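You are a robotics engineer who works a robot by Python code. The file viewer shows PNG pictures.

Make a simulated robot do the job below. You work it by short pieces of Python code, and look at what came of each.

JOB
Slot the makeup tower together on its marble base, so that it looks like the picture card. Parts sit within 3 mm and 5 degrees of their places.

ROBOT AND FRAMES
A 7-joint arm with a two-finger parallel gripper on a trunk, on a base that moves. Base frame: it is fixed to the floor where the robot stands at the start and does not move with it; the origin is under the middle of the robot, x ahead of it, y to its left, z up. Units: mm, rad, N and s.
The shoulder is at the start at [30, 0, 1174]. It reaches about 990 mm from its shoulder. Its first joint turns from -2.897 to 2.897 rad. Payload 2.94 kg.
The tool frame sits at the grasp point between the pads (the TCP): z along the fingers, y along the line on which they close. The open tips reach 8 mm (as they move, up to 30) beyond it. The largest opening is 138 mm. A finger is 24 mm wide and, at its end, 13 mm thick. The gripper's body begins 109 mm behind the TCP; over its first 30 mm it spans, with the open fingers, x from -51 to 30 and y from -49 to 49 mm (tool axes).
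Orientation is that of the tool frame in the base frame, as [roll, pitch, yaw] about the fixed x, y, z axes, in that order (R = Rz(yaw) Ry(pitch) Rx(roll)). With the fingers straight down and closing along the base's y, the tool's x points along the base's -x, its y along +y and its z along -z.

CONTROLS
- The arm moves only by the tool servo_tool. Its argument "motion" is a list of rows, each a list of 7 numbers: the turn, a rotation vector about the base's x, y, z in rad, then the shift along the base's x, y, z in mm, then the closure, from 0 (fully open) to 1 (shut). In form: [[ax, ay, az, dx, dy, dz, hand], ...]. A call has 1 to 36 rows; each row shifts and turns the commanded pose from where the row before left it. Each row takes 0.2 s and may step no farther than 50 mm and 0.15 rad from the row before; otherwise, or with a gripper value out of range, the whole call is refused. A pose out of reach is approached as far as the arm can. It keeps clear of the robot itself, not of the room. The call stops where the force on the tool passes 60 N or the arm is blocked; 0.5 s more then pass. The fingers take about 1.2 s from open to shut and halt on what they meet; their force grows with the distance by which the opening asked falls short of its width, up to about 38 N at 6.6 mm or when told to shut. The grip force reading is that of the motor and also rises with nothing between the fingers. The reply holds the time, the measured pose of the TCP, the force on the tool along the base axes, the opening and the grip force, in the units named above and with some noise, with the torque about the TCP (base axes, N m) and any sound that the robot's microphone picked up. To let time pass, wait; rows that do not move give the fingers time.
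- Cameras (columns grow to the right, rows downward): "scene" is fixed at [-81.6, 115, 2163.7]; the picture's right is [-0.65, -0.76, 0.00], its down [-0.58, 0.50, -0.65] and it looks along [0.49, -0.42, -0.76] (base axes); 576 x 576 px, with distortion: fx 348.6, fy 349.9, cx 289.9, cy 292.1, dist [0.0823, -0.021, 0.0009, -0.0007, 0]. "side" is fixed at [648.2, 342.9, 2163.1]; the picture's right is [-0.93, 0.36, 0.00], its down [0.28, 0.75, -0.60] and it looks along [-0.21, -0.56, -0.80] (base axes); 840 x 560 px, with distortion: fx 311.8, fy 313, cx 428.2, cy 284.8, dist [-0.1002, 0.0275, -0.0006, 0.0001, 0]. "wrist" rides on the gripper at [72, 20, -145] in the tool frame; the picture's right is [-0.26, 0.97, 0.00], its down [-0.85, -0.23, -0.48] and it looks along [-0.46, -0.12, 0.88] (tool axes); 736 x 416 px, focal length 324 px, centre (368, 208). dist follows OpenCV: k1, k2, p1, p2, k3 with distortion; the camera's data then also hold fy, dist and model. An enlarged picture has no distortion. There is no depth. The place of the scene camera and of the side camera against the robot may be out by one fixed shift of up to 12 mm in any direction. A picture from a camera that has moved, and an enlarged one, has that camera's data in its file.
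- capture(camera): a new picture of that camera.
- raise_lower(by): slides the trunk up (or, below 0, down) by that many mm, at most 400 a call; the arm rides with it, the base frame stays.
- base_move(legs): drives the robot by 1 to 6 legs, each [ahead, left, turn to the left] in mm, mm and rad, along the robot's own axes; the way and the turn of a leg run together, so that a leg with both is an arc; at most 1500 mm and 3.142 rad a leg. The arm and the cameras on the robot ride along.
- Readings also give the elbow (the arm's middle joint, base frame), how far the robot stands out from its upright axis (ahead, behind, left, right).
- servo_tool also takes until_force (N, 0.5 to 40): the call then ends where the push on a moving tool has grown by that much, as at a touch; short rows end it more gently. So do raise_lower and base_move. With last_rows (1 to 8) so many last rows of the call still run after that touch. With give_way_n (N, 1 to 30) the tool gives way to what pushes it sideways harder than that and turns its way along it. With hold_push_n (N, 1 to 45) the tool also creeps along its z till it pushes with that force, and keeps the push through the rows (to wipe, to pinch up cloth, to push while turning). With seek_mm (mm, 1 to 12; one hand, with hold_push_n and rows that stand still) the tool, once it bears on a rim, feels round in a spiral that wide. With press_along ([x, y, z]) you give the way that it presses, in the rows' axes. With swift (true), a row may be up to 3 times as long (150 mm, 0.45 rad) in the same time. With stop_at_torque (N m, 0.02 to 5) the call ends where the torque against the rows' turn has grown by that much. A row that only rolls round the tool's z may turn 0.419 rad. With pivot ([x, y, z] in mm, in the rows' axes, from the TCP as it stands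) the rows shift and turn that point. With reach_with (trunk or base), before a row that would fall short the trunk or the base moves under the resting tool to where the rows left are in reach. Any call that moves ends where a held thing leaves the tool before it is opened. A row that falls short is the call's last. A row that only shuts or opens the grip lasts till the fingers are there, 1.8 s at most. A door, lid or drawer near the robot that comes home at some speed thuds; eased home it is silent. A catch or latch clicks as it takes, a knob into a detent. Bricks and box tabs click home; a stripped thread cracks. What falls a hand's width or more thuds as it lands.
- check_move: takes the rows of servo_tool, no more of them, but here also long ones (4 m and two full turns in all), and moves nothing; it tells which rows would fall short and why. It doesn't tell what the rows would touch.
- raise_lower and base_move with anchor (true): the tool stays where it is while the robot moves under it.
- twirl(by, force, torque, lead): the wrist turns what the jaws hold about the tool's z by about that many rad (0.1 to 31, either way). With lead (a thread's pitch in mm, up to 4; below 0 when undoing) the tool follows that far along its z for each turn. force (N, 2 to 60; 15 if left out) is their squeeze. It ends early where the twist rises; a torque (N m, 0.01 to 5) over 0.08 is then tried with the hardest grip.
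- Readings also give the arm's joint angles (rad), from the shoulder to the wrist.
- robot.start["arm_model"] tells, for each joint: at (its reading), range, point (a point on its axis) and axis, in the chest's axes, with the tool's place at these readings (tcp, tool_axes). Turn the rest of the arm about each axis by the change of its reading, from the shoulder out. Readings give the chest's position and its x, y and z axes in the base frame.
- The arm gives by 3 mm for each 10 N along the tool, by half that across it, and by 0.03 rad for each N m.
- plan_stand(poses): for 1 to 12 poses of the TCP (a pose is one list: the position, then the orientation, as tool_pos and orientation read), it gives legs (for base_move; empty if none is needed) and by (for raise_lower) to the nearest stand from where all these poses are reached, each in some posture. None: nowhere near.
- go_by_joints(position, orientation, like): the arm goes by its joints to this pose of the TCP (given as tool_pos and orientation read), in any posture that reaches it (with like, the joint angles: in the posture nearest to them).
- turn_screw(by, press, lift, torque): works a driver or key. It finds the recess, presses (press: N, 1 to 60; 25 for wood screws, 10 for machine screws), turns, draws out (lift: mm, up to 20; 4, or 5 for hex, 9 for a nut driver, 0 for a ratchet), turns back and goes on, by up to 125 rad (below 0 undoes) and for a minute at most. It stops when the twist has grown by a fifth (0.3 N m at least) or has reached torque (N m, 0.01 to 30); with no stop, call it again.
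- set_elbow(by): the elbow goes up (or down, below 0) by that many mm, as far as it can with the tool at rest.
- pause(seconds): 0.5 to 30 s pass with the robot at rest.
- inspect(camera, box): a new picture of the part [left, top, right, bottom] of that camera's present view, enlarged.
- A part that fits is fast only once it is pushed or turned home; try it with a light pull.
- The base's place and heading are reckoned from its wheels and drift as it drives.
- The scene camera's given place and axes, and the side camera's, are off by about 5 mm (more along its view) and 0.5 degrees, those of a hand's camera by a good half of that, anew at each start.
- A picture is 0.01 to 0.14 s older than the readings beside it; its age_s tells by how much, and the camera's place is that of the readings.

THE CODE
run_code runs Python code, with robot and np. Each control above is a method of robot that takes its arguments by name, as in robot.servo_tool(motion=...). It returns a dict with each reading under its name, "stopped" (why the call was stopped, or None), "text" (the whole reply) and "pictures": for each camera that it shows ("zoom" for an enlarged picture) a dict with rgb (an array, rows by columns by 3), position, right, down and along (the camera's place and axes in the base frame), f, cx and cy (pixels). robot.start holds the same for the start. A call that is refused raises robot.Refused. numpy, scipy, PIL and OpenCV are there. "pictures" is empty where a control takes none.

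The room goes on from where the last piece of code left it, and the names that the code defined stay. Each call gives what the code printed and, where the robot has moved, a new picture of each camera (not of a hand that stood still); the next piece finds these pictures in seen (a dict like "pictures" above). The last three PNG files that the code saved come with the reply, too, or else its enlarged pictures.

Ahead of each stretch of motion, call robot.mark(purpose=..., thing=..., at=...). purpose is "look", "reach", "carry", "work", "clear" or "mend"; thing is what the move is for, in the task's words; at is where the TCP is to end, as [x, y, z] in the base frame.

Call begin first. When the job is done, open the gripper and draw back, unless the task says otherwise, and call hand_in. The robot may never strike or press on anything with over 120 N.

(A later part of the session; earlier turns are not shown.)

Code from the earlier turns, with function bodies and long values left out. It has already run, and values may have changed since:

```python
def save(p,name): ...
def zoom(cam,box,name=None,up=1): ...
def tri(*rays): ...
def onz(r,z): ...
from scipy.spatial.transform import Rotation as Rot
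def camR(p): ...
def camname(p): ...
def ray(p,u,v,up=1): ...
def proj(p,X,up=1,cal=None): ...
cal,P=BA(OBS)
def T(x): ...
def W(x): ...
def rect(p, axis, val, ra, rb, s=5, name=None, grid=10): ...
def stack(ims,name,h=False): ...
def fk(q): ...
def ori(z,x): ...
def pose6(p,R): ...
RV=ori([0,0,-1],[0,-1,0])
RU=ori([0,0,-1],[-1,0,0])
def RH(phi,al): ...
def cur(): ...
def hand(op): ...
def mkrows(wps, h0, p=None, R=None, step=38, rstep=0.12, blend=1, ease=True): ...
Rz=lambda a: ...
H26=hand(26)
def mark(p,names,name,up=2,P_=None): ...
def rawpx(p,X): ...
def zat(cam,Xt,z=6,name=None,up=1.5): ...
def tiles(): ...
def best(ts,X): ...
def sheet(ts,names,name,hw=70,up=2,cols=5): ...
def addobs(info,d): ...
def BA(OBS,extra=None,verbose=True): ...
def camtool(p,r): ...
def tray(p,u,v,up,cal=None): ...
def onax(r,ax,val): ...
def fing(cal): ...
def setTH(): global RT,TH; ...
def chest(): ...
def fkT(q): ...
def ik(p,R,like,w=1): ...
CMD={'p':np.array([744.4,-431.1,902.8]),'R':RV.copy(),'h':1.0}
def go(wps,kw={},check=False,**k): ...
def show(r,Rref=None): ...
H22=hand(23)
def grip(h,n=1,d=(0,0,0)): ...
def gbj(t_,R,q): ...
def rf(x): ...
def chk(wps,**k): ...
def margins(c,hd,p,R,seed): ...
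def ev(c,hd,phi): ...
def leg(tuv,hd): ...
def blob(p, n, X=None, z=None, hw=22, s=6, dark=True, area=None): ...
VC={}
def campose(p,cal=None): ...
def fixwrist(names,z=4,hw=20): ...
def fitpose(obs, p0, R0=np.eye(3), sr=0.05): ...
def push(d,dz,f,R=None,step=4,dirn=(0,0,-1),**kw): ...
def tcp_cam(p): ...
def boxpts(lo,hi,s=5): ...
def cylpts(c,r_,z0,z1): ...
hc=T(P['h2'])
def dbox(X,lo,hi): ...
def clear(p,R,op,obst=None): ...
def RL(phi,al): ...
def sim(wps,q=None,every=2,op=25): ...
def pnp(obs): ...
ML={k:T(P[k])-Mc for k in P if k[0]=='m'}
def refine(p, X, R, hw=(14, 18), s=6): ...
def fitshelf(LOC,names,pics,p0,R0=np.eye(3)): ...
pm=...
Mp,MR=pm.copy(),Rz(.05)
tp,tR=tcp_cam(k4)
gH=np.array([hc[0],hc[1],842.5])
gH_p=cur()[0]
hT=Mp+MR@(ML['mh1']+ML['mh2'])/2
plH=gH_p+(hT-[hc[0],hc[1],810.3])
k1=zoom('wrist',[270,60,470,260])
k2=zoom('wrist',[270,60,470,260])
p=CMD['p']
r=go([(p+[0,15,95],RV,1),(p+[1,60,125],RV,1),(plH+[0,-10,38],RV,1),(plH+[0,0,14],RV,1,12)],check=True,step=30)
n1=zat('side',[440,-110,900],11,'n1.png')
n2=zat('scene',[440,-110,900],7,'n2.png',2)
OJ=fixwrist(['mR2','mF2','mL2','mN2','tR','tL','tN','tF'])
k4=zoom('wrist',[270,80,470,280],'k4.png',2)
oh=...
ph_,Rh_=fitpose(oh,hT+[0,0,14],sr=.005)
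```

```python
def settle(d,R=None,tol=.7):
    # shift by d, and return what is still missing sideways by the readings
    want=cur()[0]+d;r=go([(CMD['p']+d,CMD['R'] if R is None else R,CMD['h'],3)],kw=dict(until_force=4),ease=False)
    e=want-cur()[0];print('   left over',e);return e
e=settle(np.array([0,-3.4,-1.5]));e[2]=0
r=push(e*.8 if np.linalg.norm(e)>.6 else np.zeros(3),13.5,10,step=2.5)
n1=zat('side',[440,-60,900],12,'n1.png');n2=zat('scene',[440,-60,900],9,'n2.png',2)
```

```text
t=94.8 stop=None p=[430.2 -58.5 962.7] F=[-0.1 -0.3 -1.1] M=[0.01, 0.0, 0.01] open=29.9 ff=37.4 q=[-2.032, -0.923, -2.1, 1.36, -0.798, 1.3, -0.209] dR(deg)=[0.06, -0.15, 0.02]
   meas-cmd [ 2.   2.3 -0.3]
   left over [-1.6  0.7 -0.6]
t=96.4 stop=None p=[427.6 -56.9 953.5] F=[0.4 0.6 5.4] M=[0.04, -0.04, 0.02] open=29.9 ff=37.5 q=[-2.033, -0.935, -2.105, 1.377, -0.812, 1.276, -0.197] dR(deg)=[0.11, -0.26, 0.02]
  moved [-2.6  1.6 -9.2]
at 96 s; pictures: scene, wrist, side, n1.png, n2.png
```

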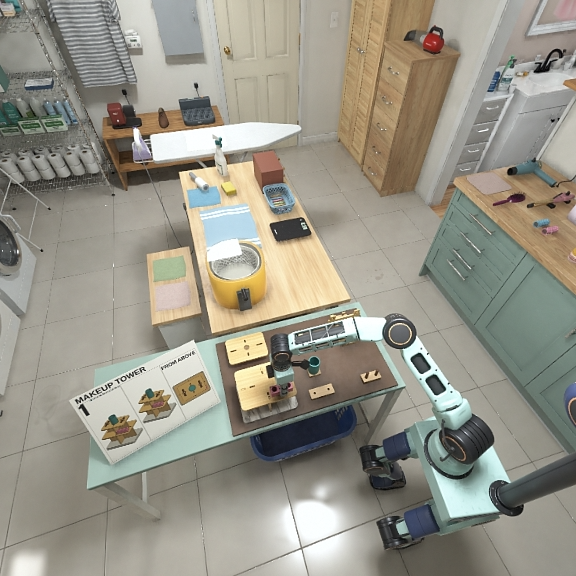

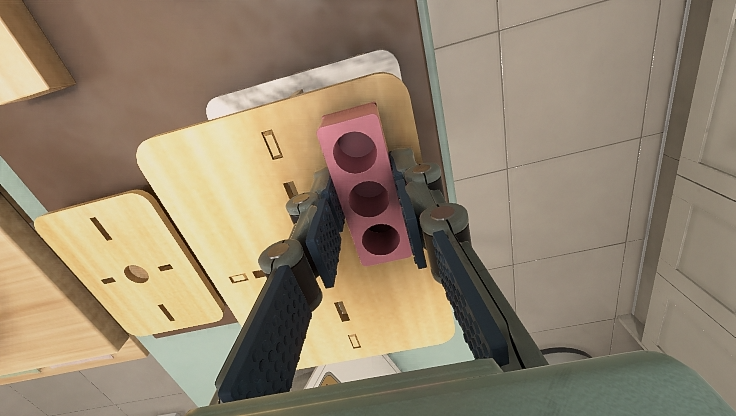

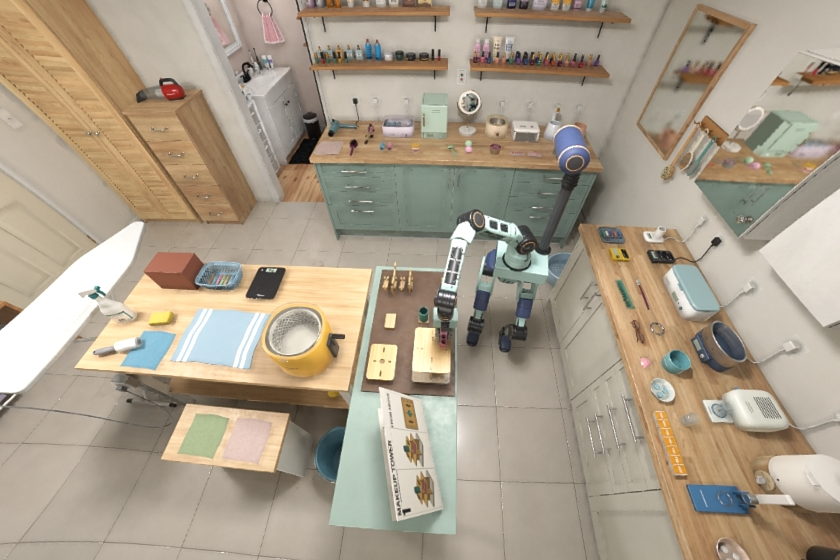

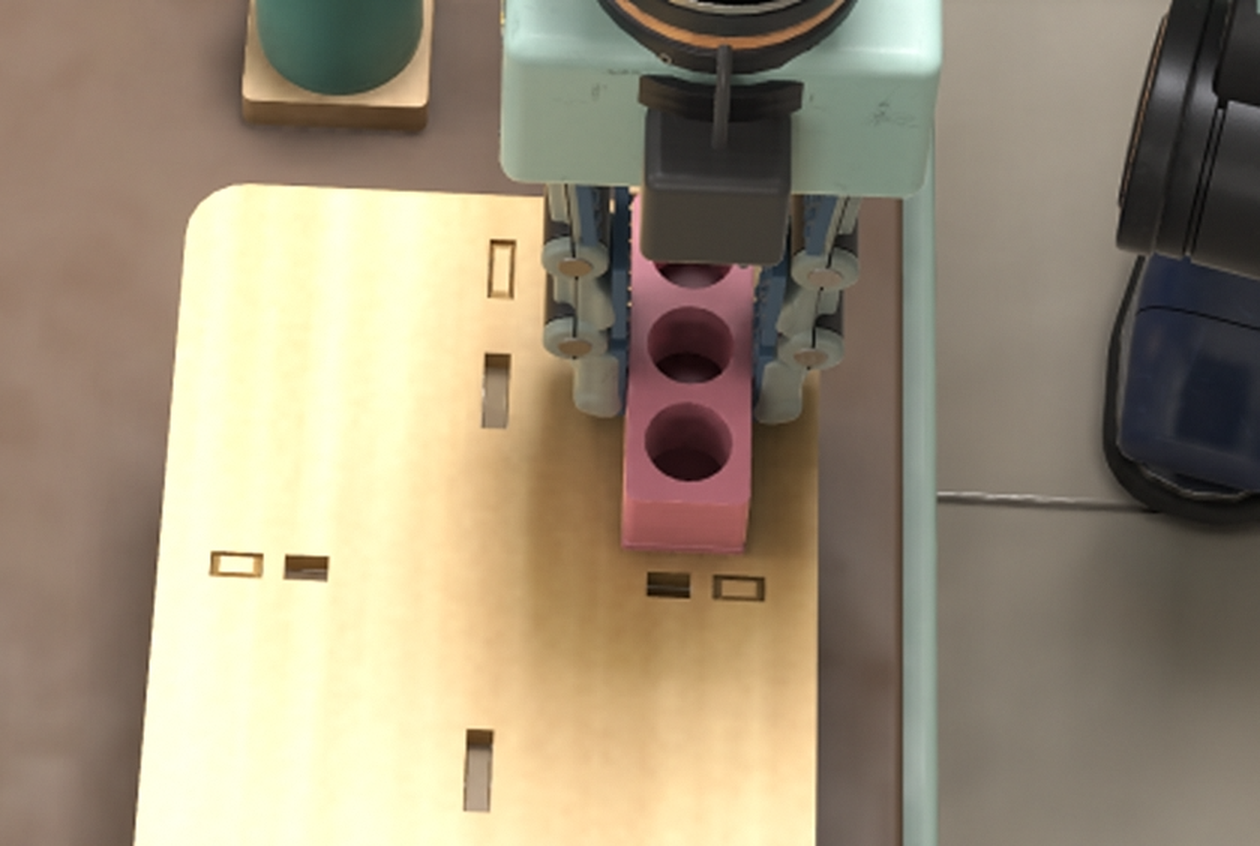

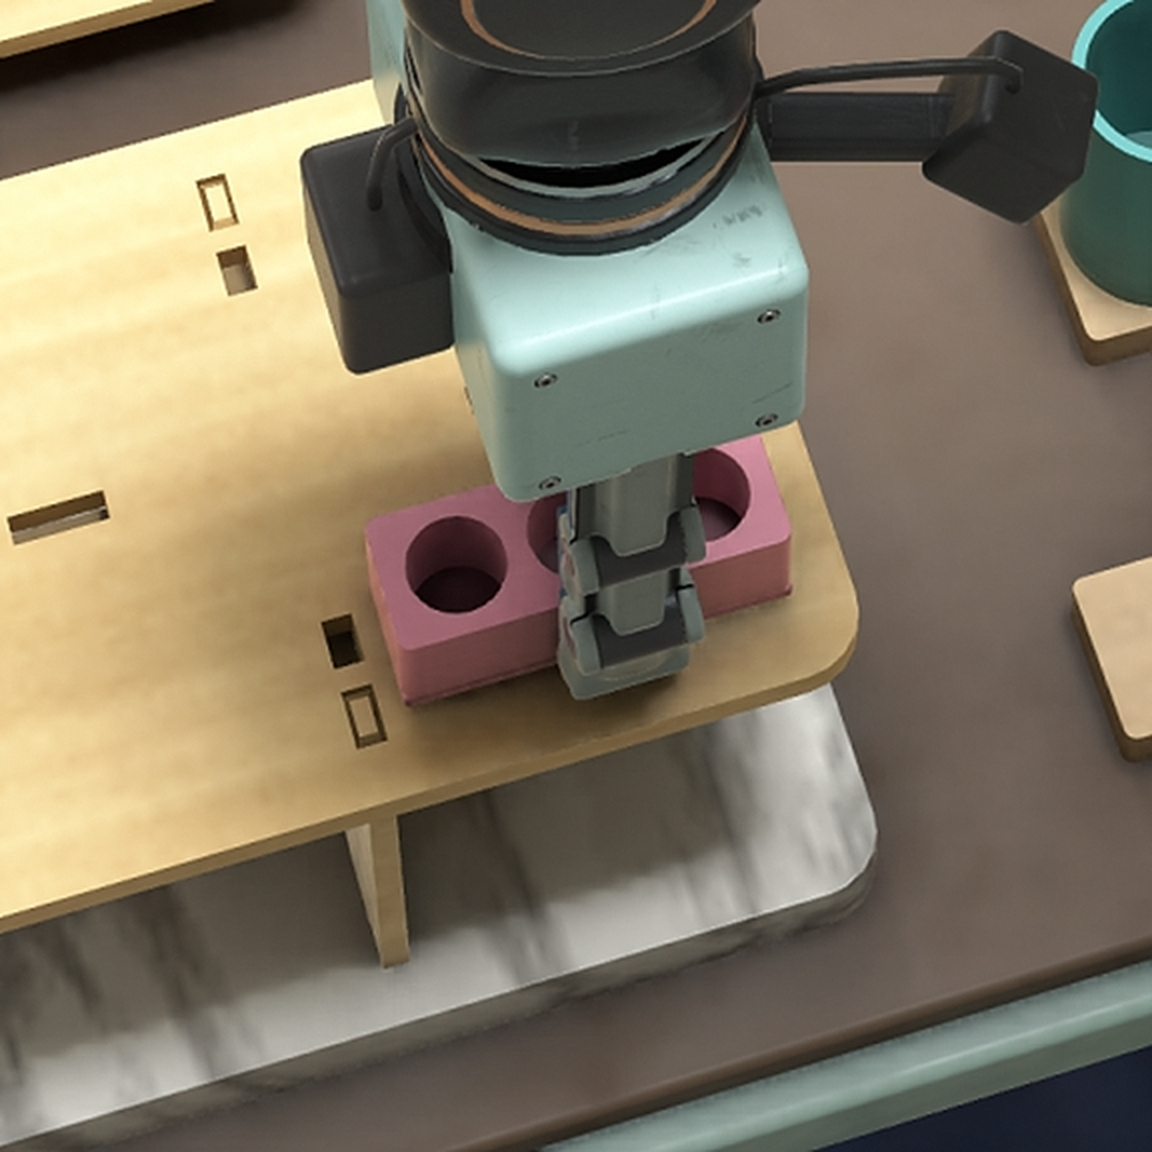

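```python
oh=[([0,26,28],n1,688.5,441.5,1.5),([0,0,28],n1,690.5,344,1.5),([15,42,0],n1,620,549,1.5),([-15,42,0],n1,745,554,1.5),([0,26,28],n2,456,564.5,2),([-15,42,0],n2,406,707,2),([-15,-42,0],n2,792,594,2)]
ph_,Rh_=fitpose(oh,hT,sr=.005);print(hT-ph_)
if abs((hT-ph_)[2])<1.5:
    robot.mark(purpose='clear',thing='lipstick holder',at=list(W(CMD['p']+[0,0,50])))
    d_=np.array([0,0,2.5]);H44=hand(44)
    r=show(robot.servo_tool(motion=[[0,0,0]+list(W(d_))+[1],[0,0,0,0,0,0,H44]]));CMD['p']=CMD['p']+d_;CMD['h']=H44
    Dc=T((P['DL']+P['DR'])/2);gD=np.array([Dc[0],Dc[1]+16.5,879.]);print(Dc)
    robot.mark(purpose='reach',thing='short upper panel',at=list(W(gD)))
    p=CMD['p']
    r=go([(p+[0,0,42],RV,H44,22),(p+[20,-45,55],RV,H44),(gD+[-15,35,90],RV,H26),(gD+[0,0,58],RV,H26,25)],check=True)
    n1=zat('side',[660,-430,900],9,'n1.png');n2=zat('scene',[475,-6,900],7,'n2.png',2)
    k4=zoom('wrist',[200,0,520,230],'k4.png',2)
```

```text
pos [427.46, -57.21, 921.03] rot deg [-0.06, -0.08, 0.07] res [1.2, 0.8, 0.6, 1.1, 0.7, 1.6, 0.6]
[ 0.5  0.9 -0.1]
t=97.1 stop=None p=[427.7 -59.1 951.9] F=[ 0.2  0.4 -0.2] M=[-0.02, 0.02, -0.02] open=44.2 ff=0.0 q=[-2.028, -0.934, -2.105, 1.382, -0.813, 1.272, -0.197]
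[ 609.4 -430.5  893.5]
t=100.6 stop=None p=[ 610.  -415.2  937.1] F=[-0.   0.1 -0.6] M=[0.0, 0.0, 0.0] open=26.3 ff=0.1 q=[-1.258, -0.93, -2.07, 1.485, -0.841, 1.229, -0.867] dR(deg)=[0.23, -0.26, 0.2]
   meas-cmd [ 0.6 -1.2  0.1]
1.81 times; it has an f, cx and cy of its own (416, 736, 3)
at 101 s; pictures: scene, wrist, side, n1.png, n2.png, k4.png
```

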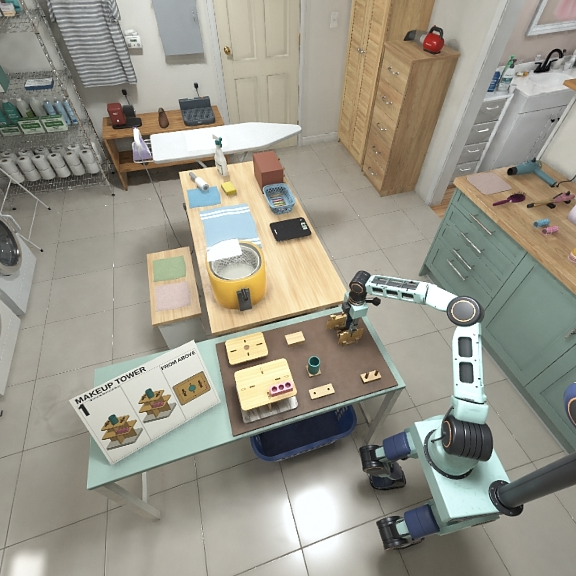

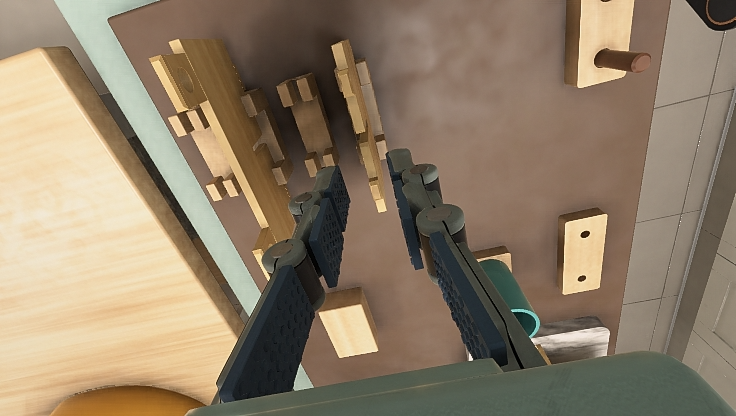

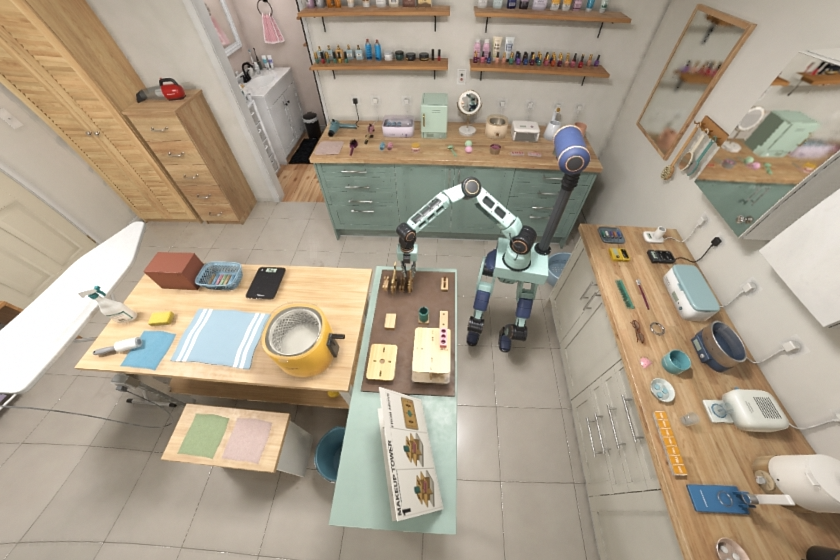

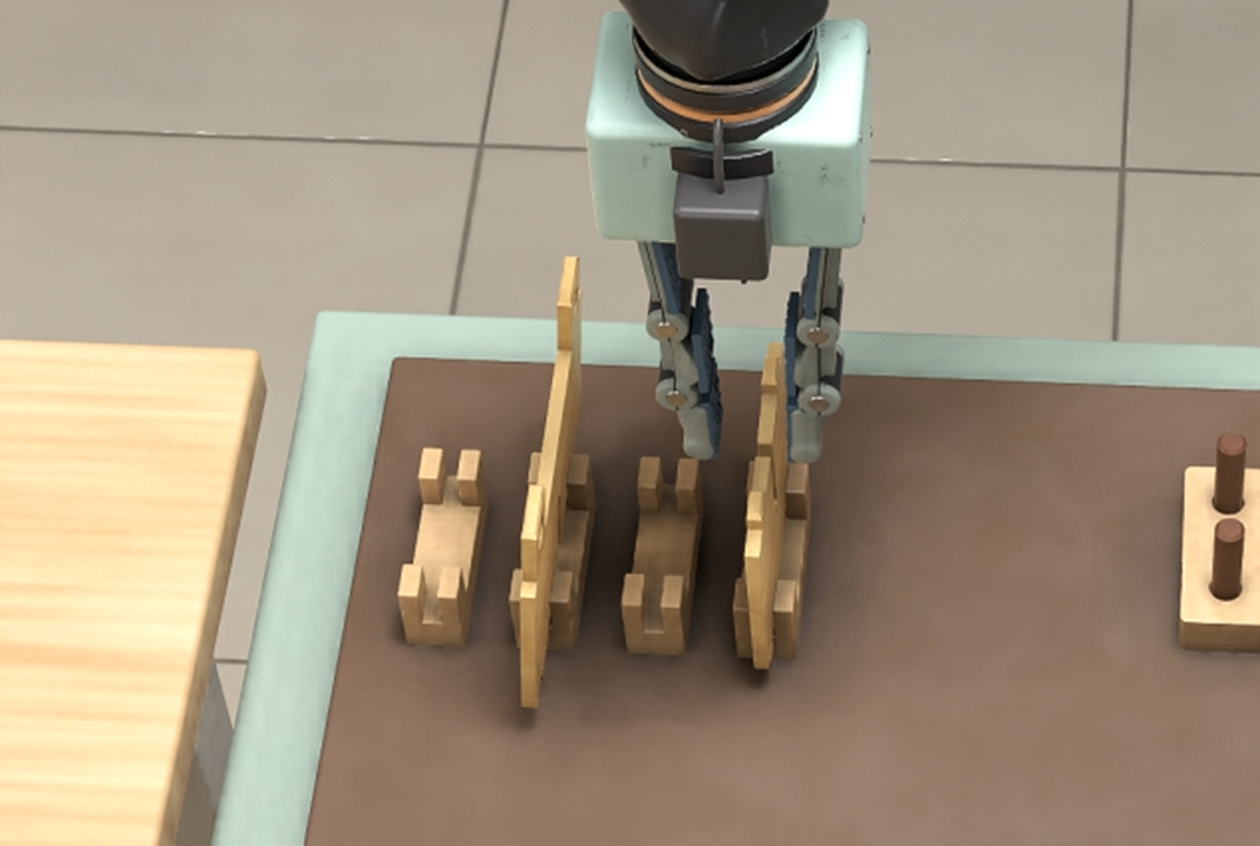

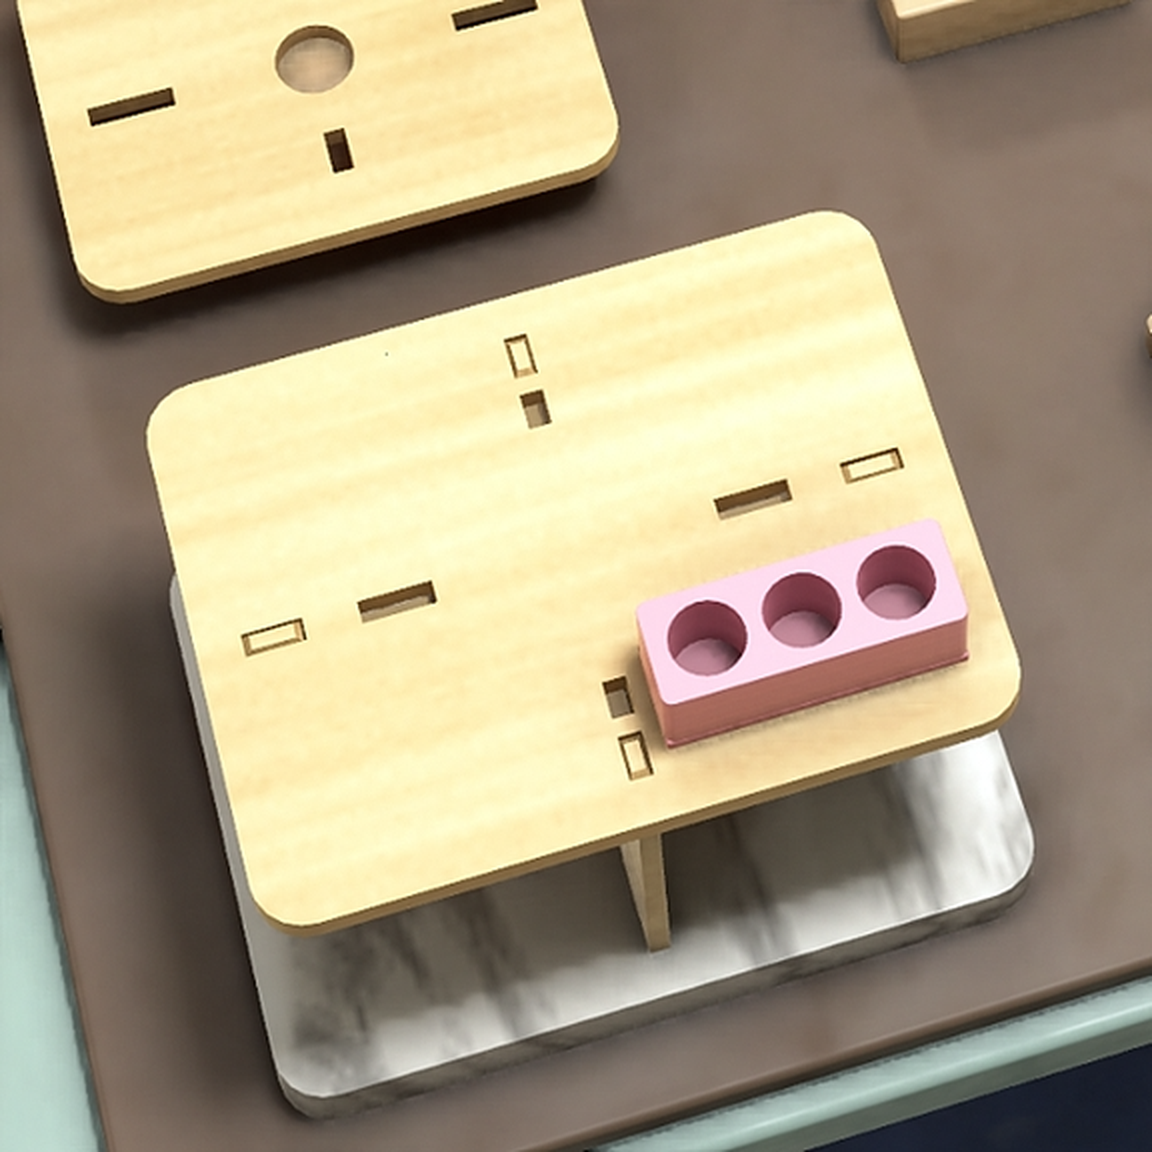

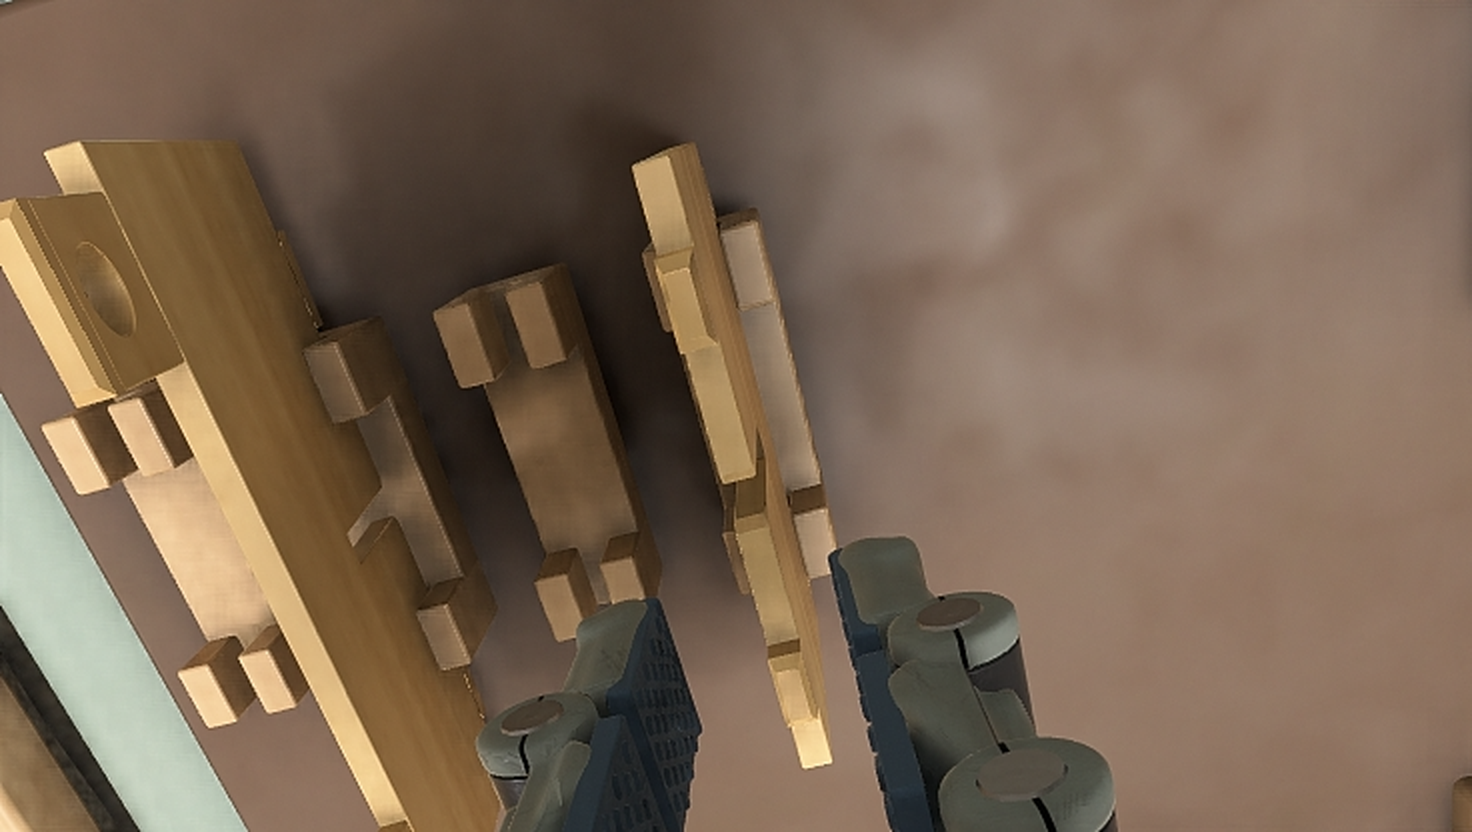

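```python
print([onax(tray(k4,u,v,2),2,43.5) for u,v in [(684,305),(792,692)]])
gD=np.array([Dc[0]-1.8,Dc[1]+20,879.])
r=go([(gD,RV,H22,20)])
r=grip(1.0,2);gD_p=cur()[0]
k1=zoom('wrist',[280,0,460,210])
offD=gD_p[1]-Dc[1];plD=np.array([Mp[0]+offD,Mp[1],Mp[2]+gD_p[2]-811.5]);print(plD)
robot.mark(purpose='carry',thing='short upper panel',at=list(W(plD)))
p=CMD['p']
if r['opening']>4:
    r=go([(p+[0,0,30],RV,1,12),(p+[0,0,100],RV,1,25),(p+[-15,40,150],Rz(-10)@RV,1),(plD+[0,-25,55],RU,1),(plD+[-1,0,45],RU,1,20),(plD+[-1,0,38],RU,1,14)],check=True,step=30)
k2=zoom('wrist',[280,0,460,210],'k4.png',2)
n1=zat('side',[475,-6,950],11,'n1.png');n2=zat('scene',[475,-6,950],8,'n2.png',2)
```

```text
[array([51. ,  1.2, 43.5]), array([-16. ,   0.8,  43.5])]
t=101.8 stop=None p=[ 609.4 -410.1  878.6] F=[ 0.7 -0.4  0.3] M=[0.03, 0.03, -0.01] open=23.5 ff=0.1 q=[-1.286, -1.007, -2.128, 1.524, -0.915, 1.134, -0.817] dR(deg)=[0.06, -0.26, 0.2]
   meas-cmd [ 1.8  0.4 -0.4]
t=103.0 stop=None p=[ 608.4 -411.5  881.1] F=[-0.5  0.3 -0.6] M=[-0.0, 0.03, 0.02] open=6.1 ff=36.6 q=[-1.285, -1.005, -2.126, 1.525, -0.913, 1.134, -0.817] dR(deg)=[0.06, -0.26, 0.2]
   mean force : [-0.08, 0.03, -0.09]
1.98 times; it has an f, cx and cy of its own (416, 736, 3)
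[493.8  -6.2 990.5]
t=108.0 stop=None p=[ 493.6   -6.6 1029.1] F=[ 0.7 -0.4 -0.7] M=[-0.0, 0.01, 0.01] open=6.1 ff=37.2 q=[-2.306, -1.061, -2.206, 0.695, -0.78, 1.618, 1.103] dR(deg)=[-0.03, 0.11, 0.35]
   meas-cmd [ 0.8 -0.4  0.6]
1.98 times; it has an f, cx and cy of its own (416, 736, 3)
at 108 s; pictures: scene, wrist, side, k4.png, n1.png, n2.png
```

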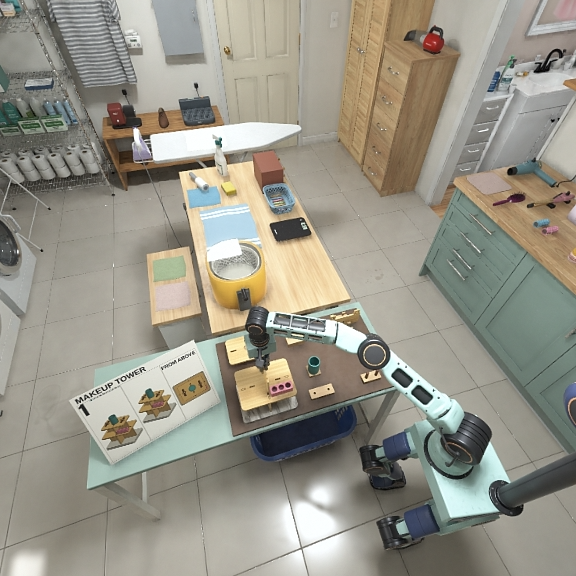

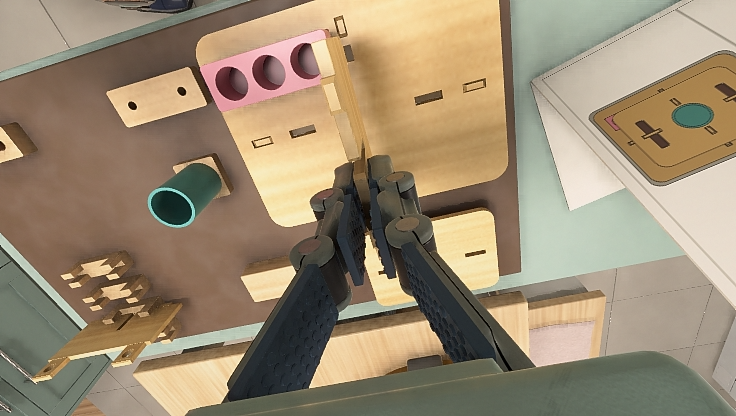

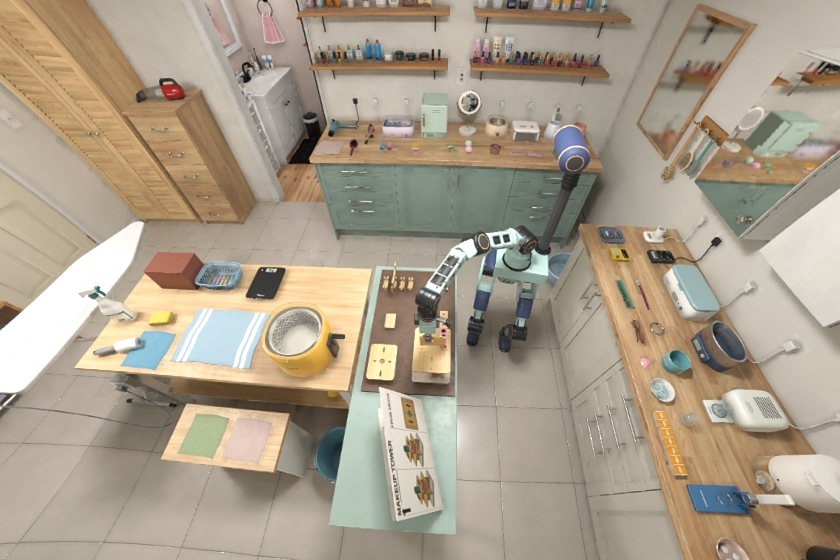

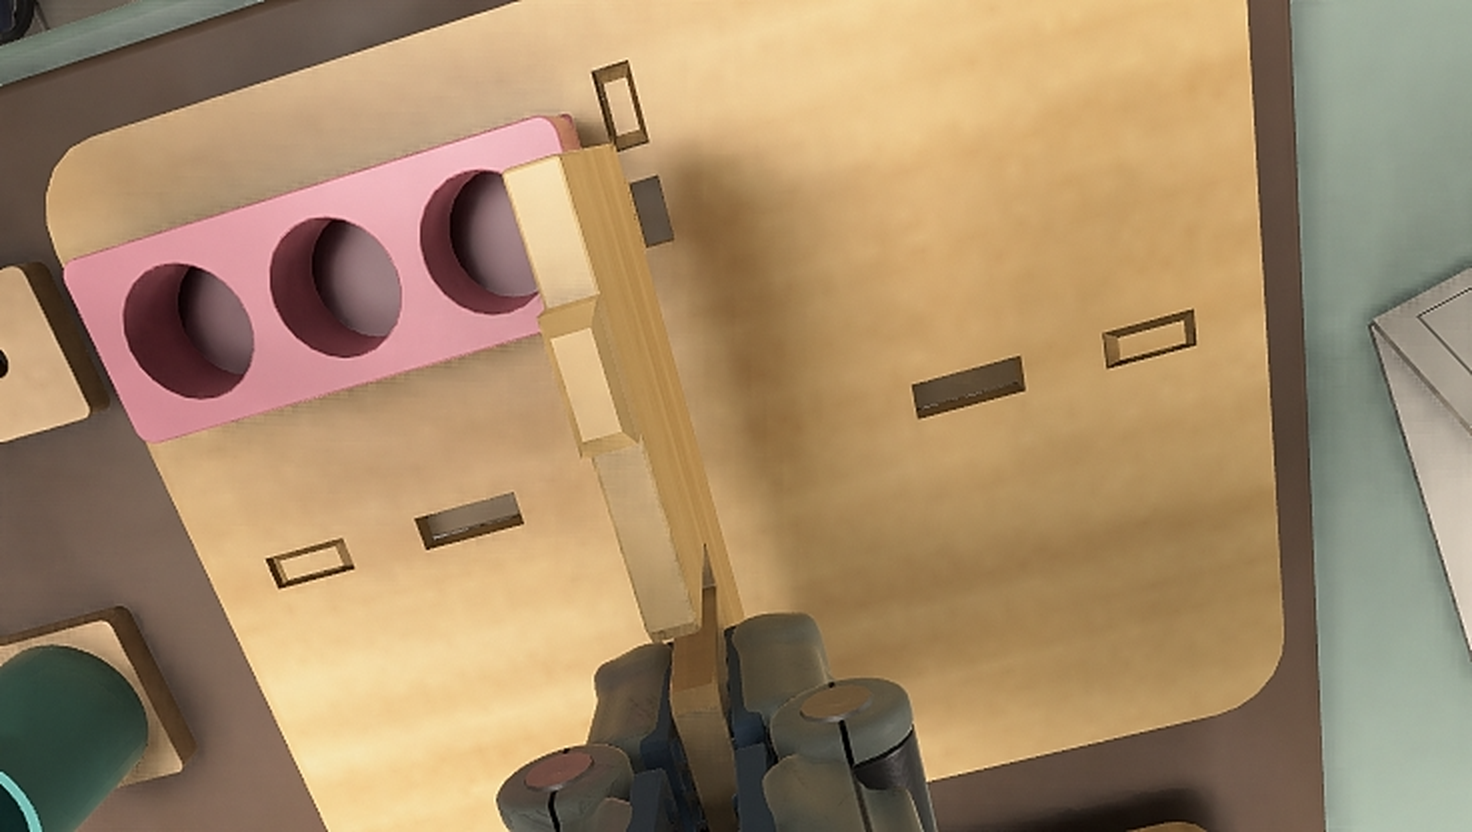

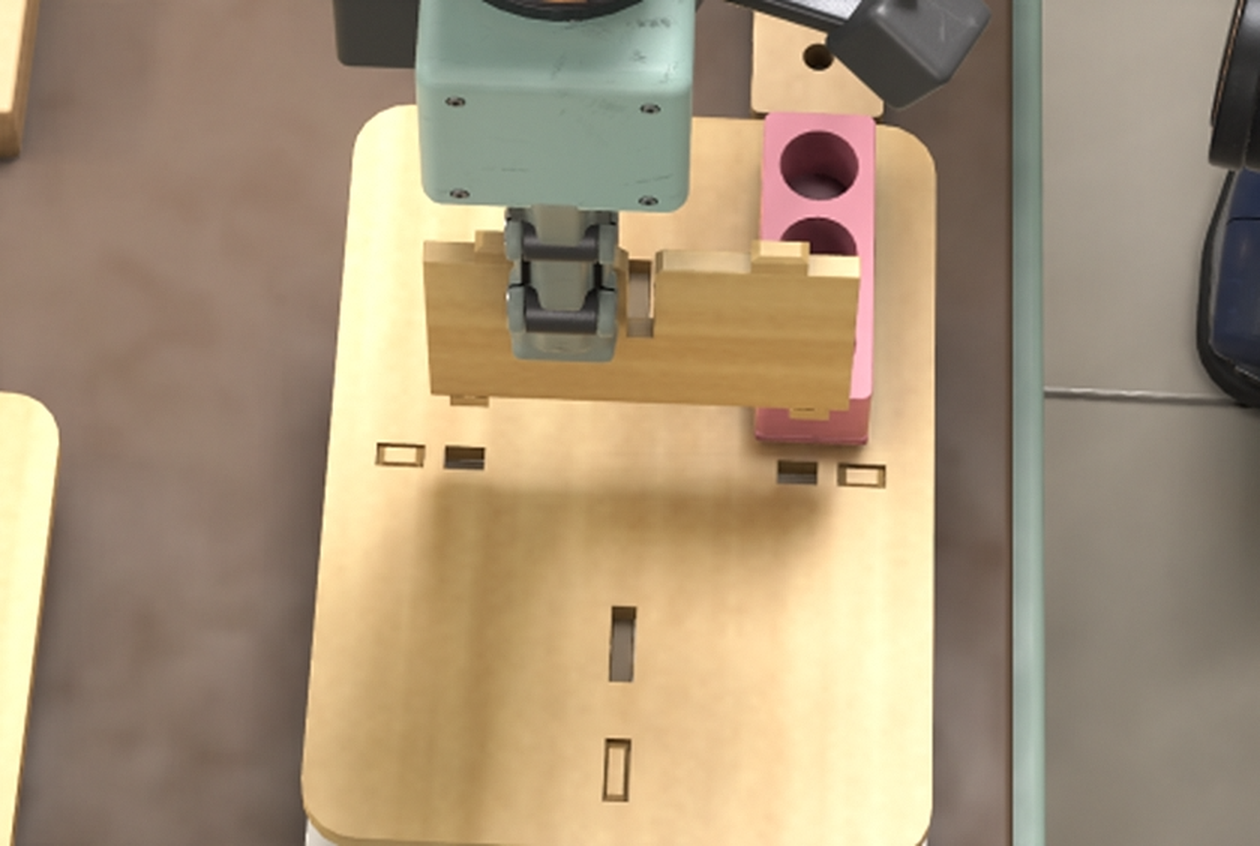

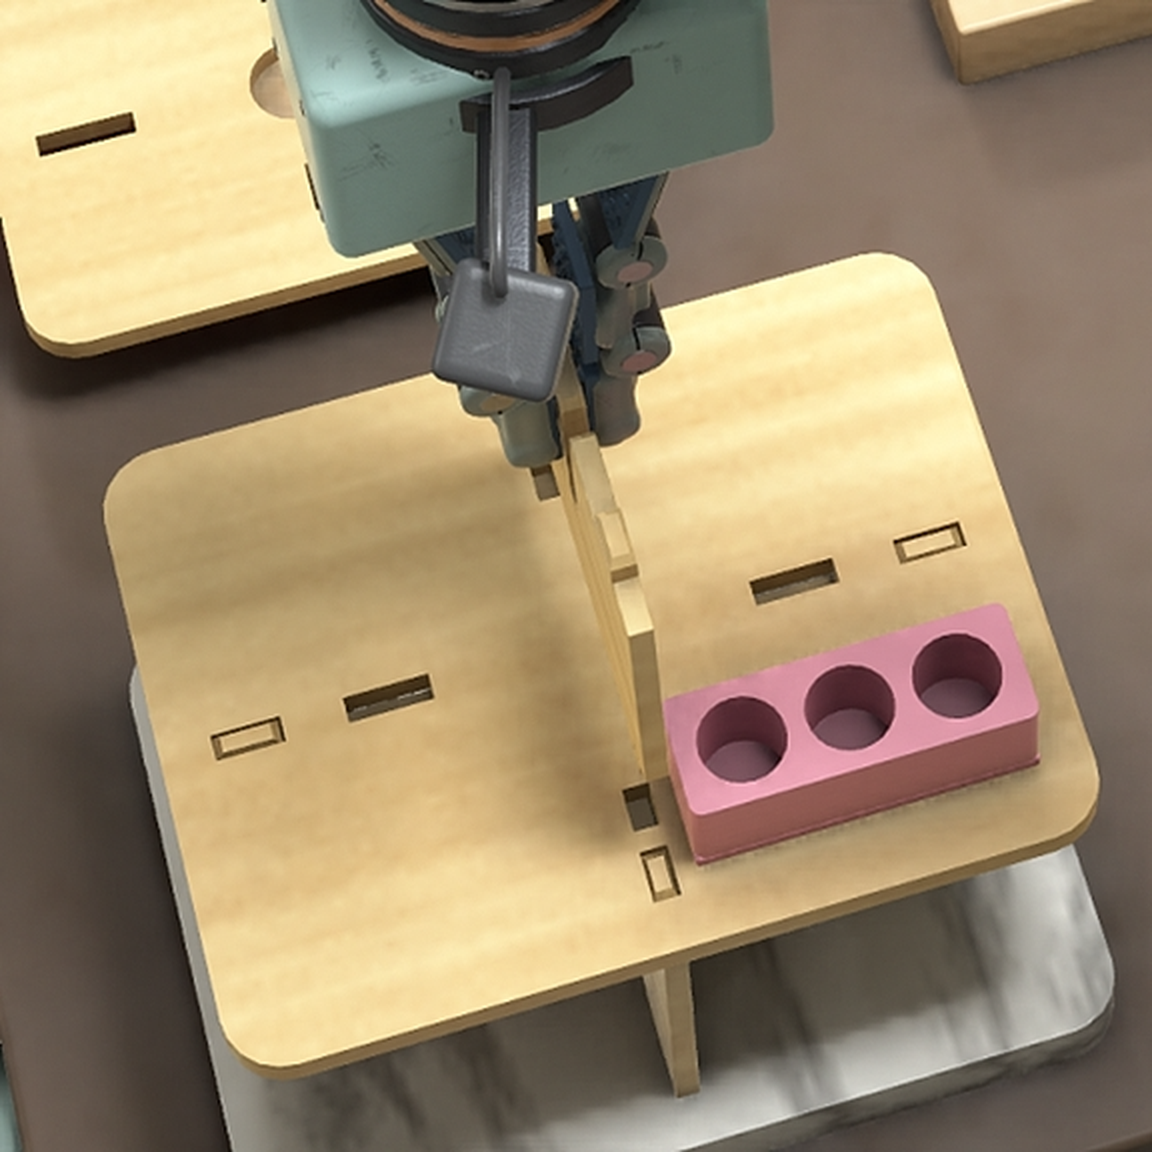

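```python
pnp([('mR',k2,310.5,563.5,2),('mR2',k2,469,520.5,2),('mL2',k2,969,387.5,2),('mL',k2,1149,338.5,2),('mN',k2,620.5,106.5,2)])
LD,HD=53.7,74.2
odw=[([-34,0,HD+7.5],k2,587,386,2),([-LD,3,HD],k2,560,154,2),([-LD,-3,HD],k2,502,171,2),([-LD,3,0],k2,615,143,2)]
od=[([LD,3,HD],n1,424,262,1.5),([-LD,3,HD],n1,859,279,1.5),([LD,3,0],n1,431,394,1.5),([-LD,3,0],n1,849,410,1.5),([-34,0,HD+7.5],n1,781,249,1.5),
([-LD,3,HD],n2,627,634,2),([-LD,-3,HD],n2,653,627,2),([-LD,3,0],n2,644,783,2),([-LD,-3,0],n2,667,777,2),([-34,0,HD+7.5],n2,615,536,2)]
pd_,Rd_=fitpose(od,Mp+[0,0,38]);pd_,Rd_=fitpose(od+odw,Mp+[0,0,38])
tp,tR=tcp_cam(k2);relp=tR.T@(pd_-tp);relR=tR.T@Rd_;print(relp)
def correction(pp,RR,tp,target,Rt=np.eye(3)):
    dR=Rt@RR.T;return target-(tp+dR@(pp-tp)),dR
d,dR=correction(pd_,Rd_,tp,Mp+[0,0,11],MR);print(d)
r=go([(CMD['p']+d*[1,1,.2],dR@CMD['R'],1,5),(CMD['p']+d,dR@CMD['R'],1,5)],kw=dict(until_force=4),ease=False)
def pnp_auto(names,z=4):
    obs=[]
    for n in names:
        p=zat('wrist',T(P[n]),z);VC.pop(tuple(p['position']),None);uv=refine(p,T(P[n]),np.eye(3),hw=(15,21))
        if uv:obs.append((n,p,uv[0],uv[1],1))
        else:print(n,'not found')
    pnp(obs);return tcp_cam(obs[0][1])
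tp,tR=pnp_auto(['mR','mR2','mL2','mL','mN','tL'])
print('part',tp+tR@relp-Mp,np.degrees(Rot.from_matrix(tR@relR).as_rotvec()).round(2).tolist())
n1=zat('side',[475,-6,950],11,'n1.png');n2=zat('scene',[475,-6,950],8,'n2.png',2)
```

```text
view corr [ 1.4 -2.5 -0.9] [-0.06, -0.08, -0.0] res [0.04, 0.02, 0.15, 0.08, 0.04]
pos [472.36, -8.76, 959.71] rot deg [-0.11, 0.48, 0.39] res [1.6, 2.4, 1.2, 0.4, 1.6, 1.9, 1.2, 0.7, 1.6, 1.3]
pos [472.64, -8.95, 959.15] rot deg [-0.34, 0.54, 0.06] res [2.5, 1.7, 0.2, 1.6, 2.8, 2.9, 2.2, 1.3, 1.2, 2.4, 2.7, 0.7, 1.4, 3.0]
[21.1 -0.5 69.6]
[  1.6   2.3 -27. ]
t=109.5 stop=None p=[ 494.2   -3.  1002.4] F=[ 0.6  0.2 -0.8] M=[0.03, -0.03, 0.0] open=6.1 ff=36.5 q=[-2.286, -1.077, -2.21, 0.754, -0.792, 1.548, 1.134] dR(deg)=[-0.19, -0.03, -0.16]
   meas-cmd [-0.2  0.9  0.9]
mN not found
view corr [ 1.  -3.  -0.3] [-0.12, -0.02, 0.11] res [0.08, 0.1, 0.04, 0.05, 0.01]
part [ 1.3  1.5 12.3] [0.06, -0.03, -0.43]
at 110 s; pictures: scene, wrist, side, n1.png, n2.png
```

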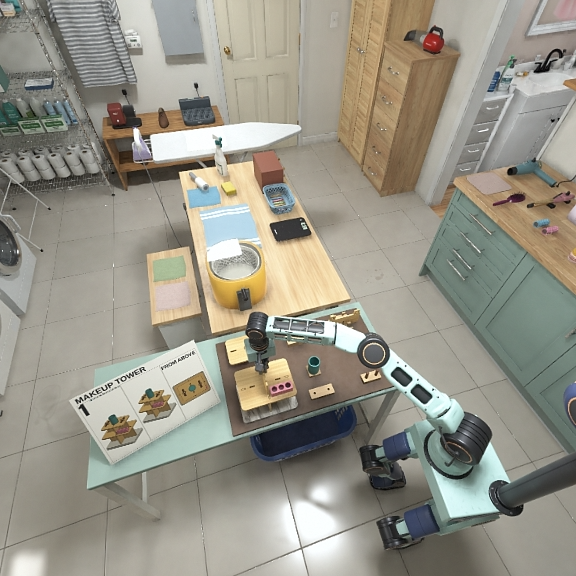

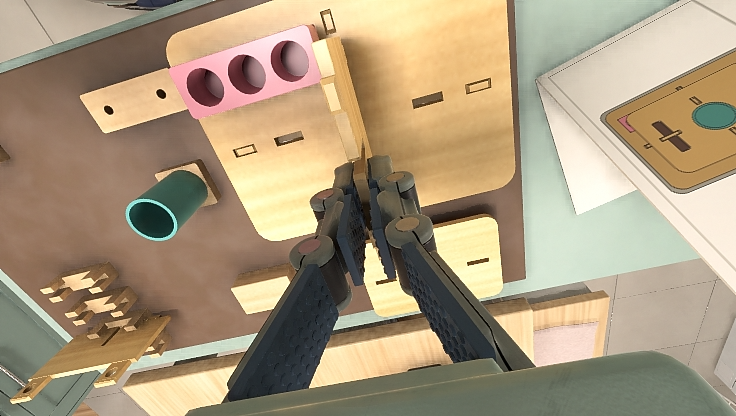

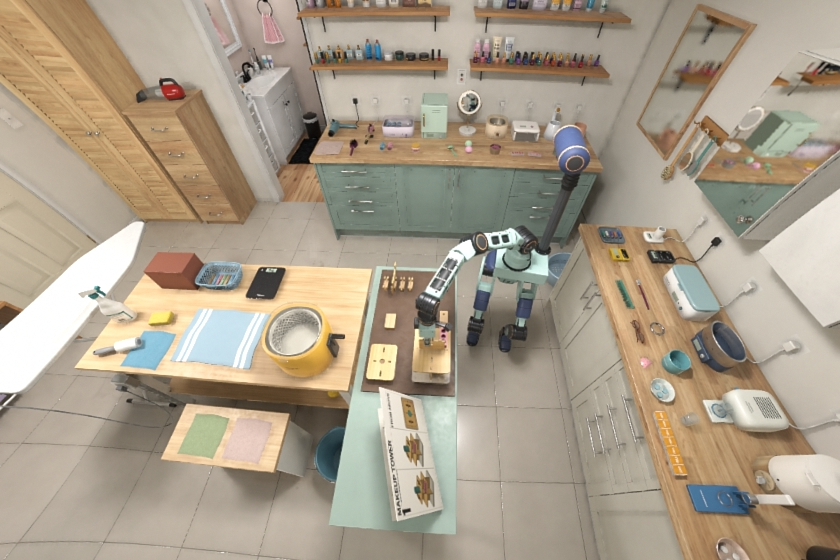

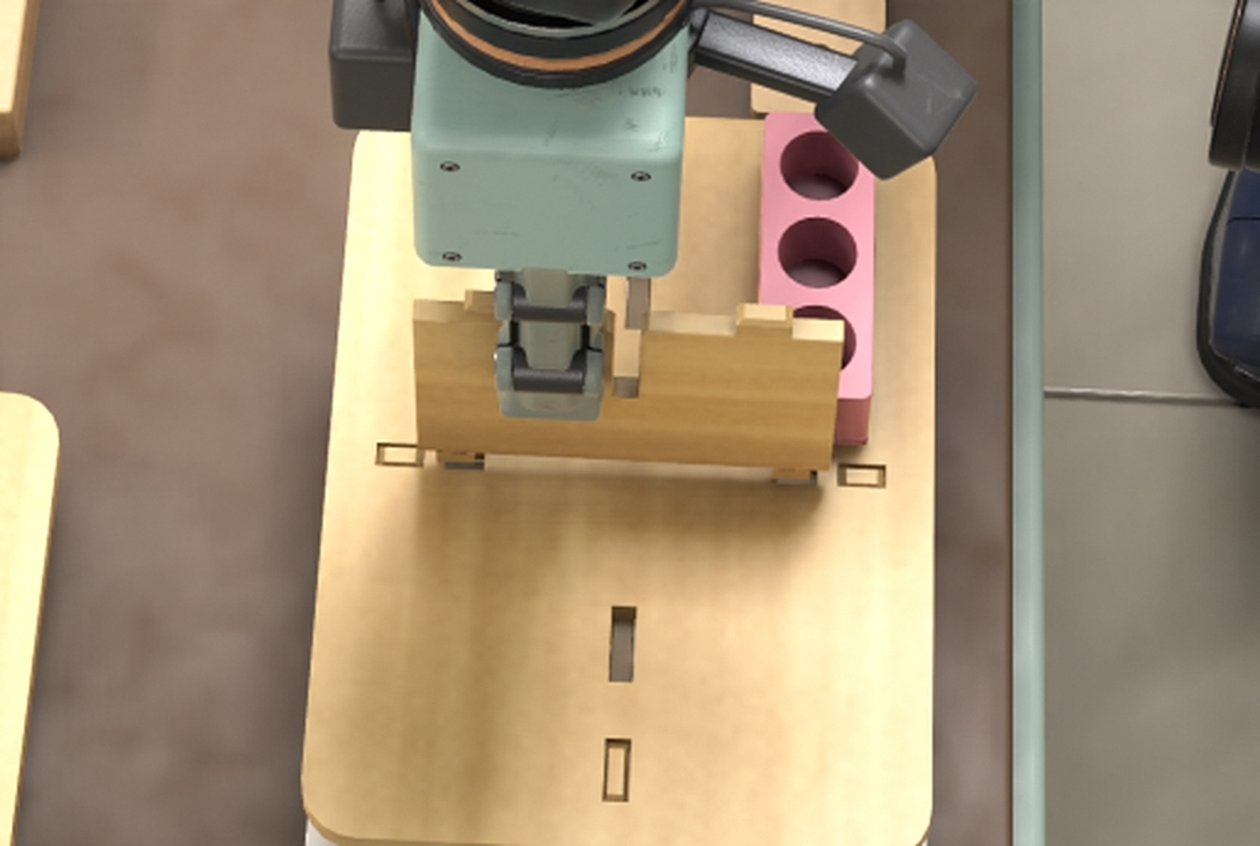

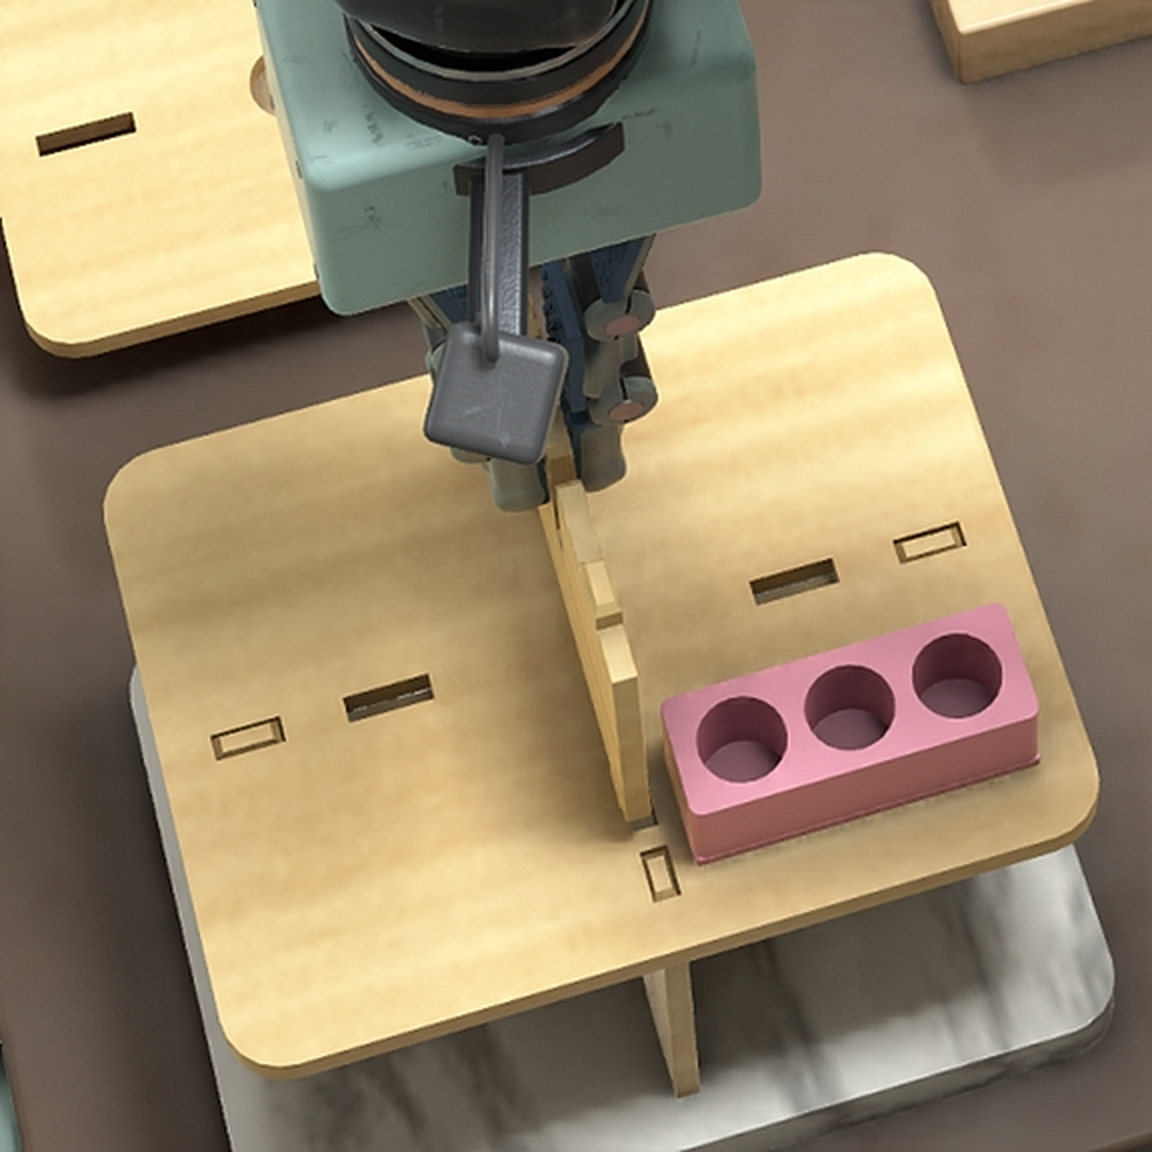

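```python
r=push(np.array([-1.3,-1.3,0]),15.5,10,Rz(.35)@CMD['R'],step=2.5)
tp,tR=pnp_auto(['mR','mR2','mL2','mL','tL'])
print('part',tp+tR@relp-Mp,np.degrees(Rot.from_matrix(tR@relR).as_rotvec()).round(2).tolist())
n1=zat('side',[475,-6,950],11,'n1.png');n2=zat('scene',[475,-6,950],8,'n2.png',2)
```

```text
t=111.5 stop=stopped in row 7: the force on the tool changed by as much as was asked; the commanded pose now lies on the row's line, as far along as the tool got p=[493.8  -3.4 996.7] F=[-1.  -1.5  2.5] M=[-0.02, -0.02, 0.05] open=6.1 ff=36.9 q=[-2.279, -1.079, -2.204, 0.778, -0.796, 1.534, 1.136] dR(deg)=[-0.08, 0.02, -0.1]
   stopped in row 7 : the force on the tool changed by as much as was asked; the commanded pose now lies on the row's line, as far along as the tool got
  moved [-0.4 -0.4 -5.7]
view corr [ 0.8 -3.   0.5] [0.01, -0.08, 0.12] res [0.06, 0.08, 0.02, 0.02, 0.01]
part [-0.8  0.8  6.9] [0.15, -0.09, 0.24]
at 112 s; pictures: scene, wrist, side, n1.png, n2.png
```

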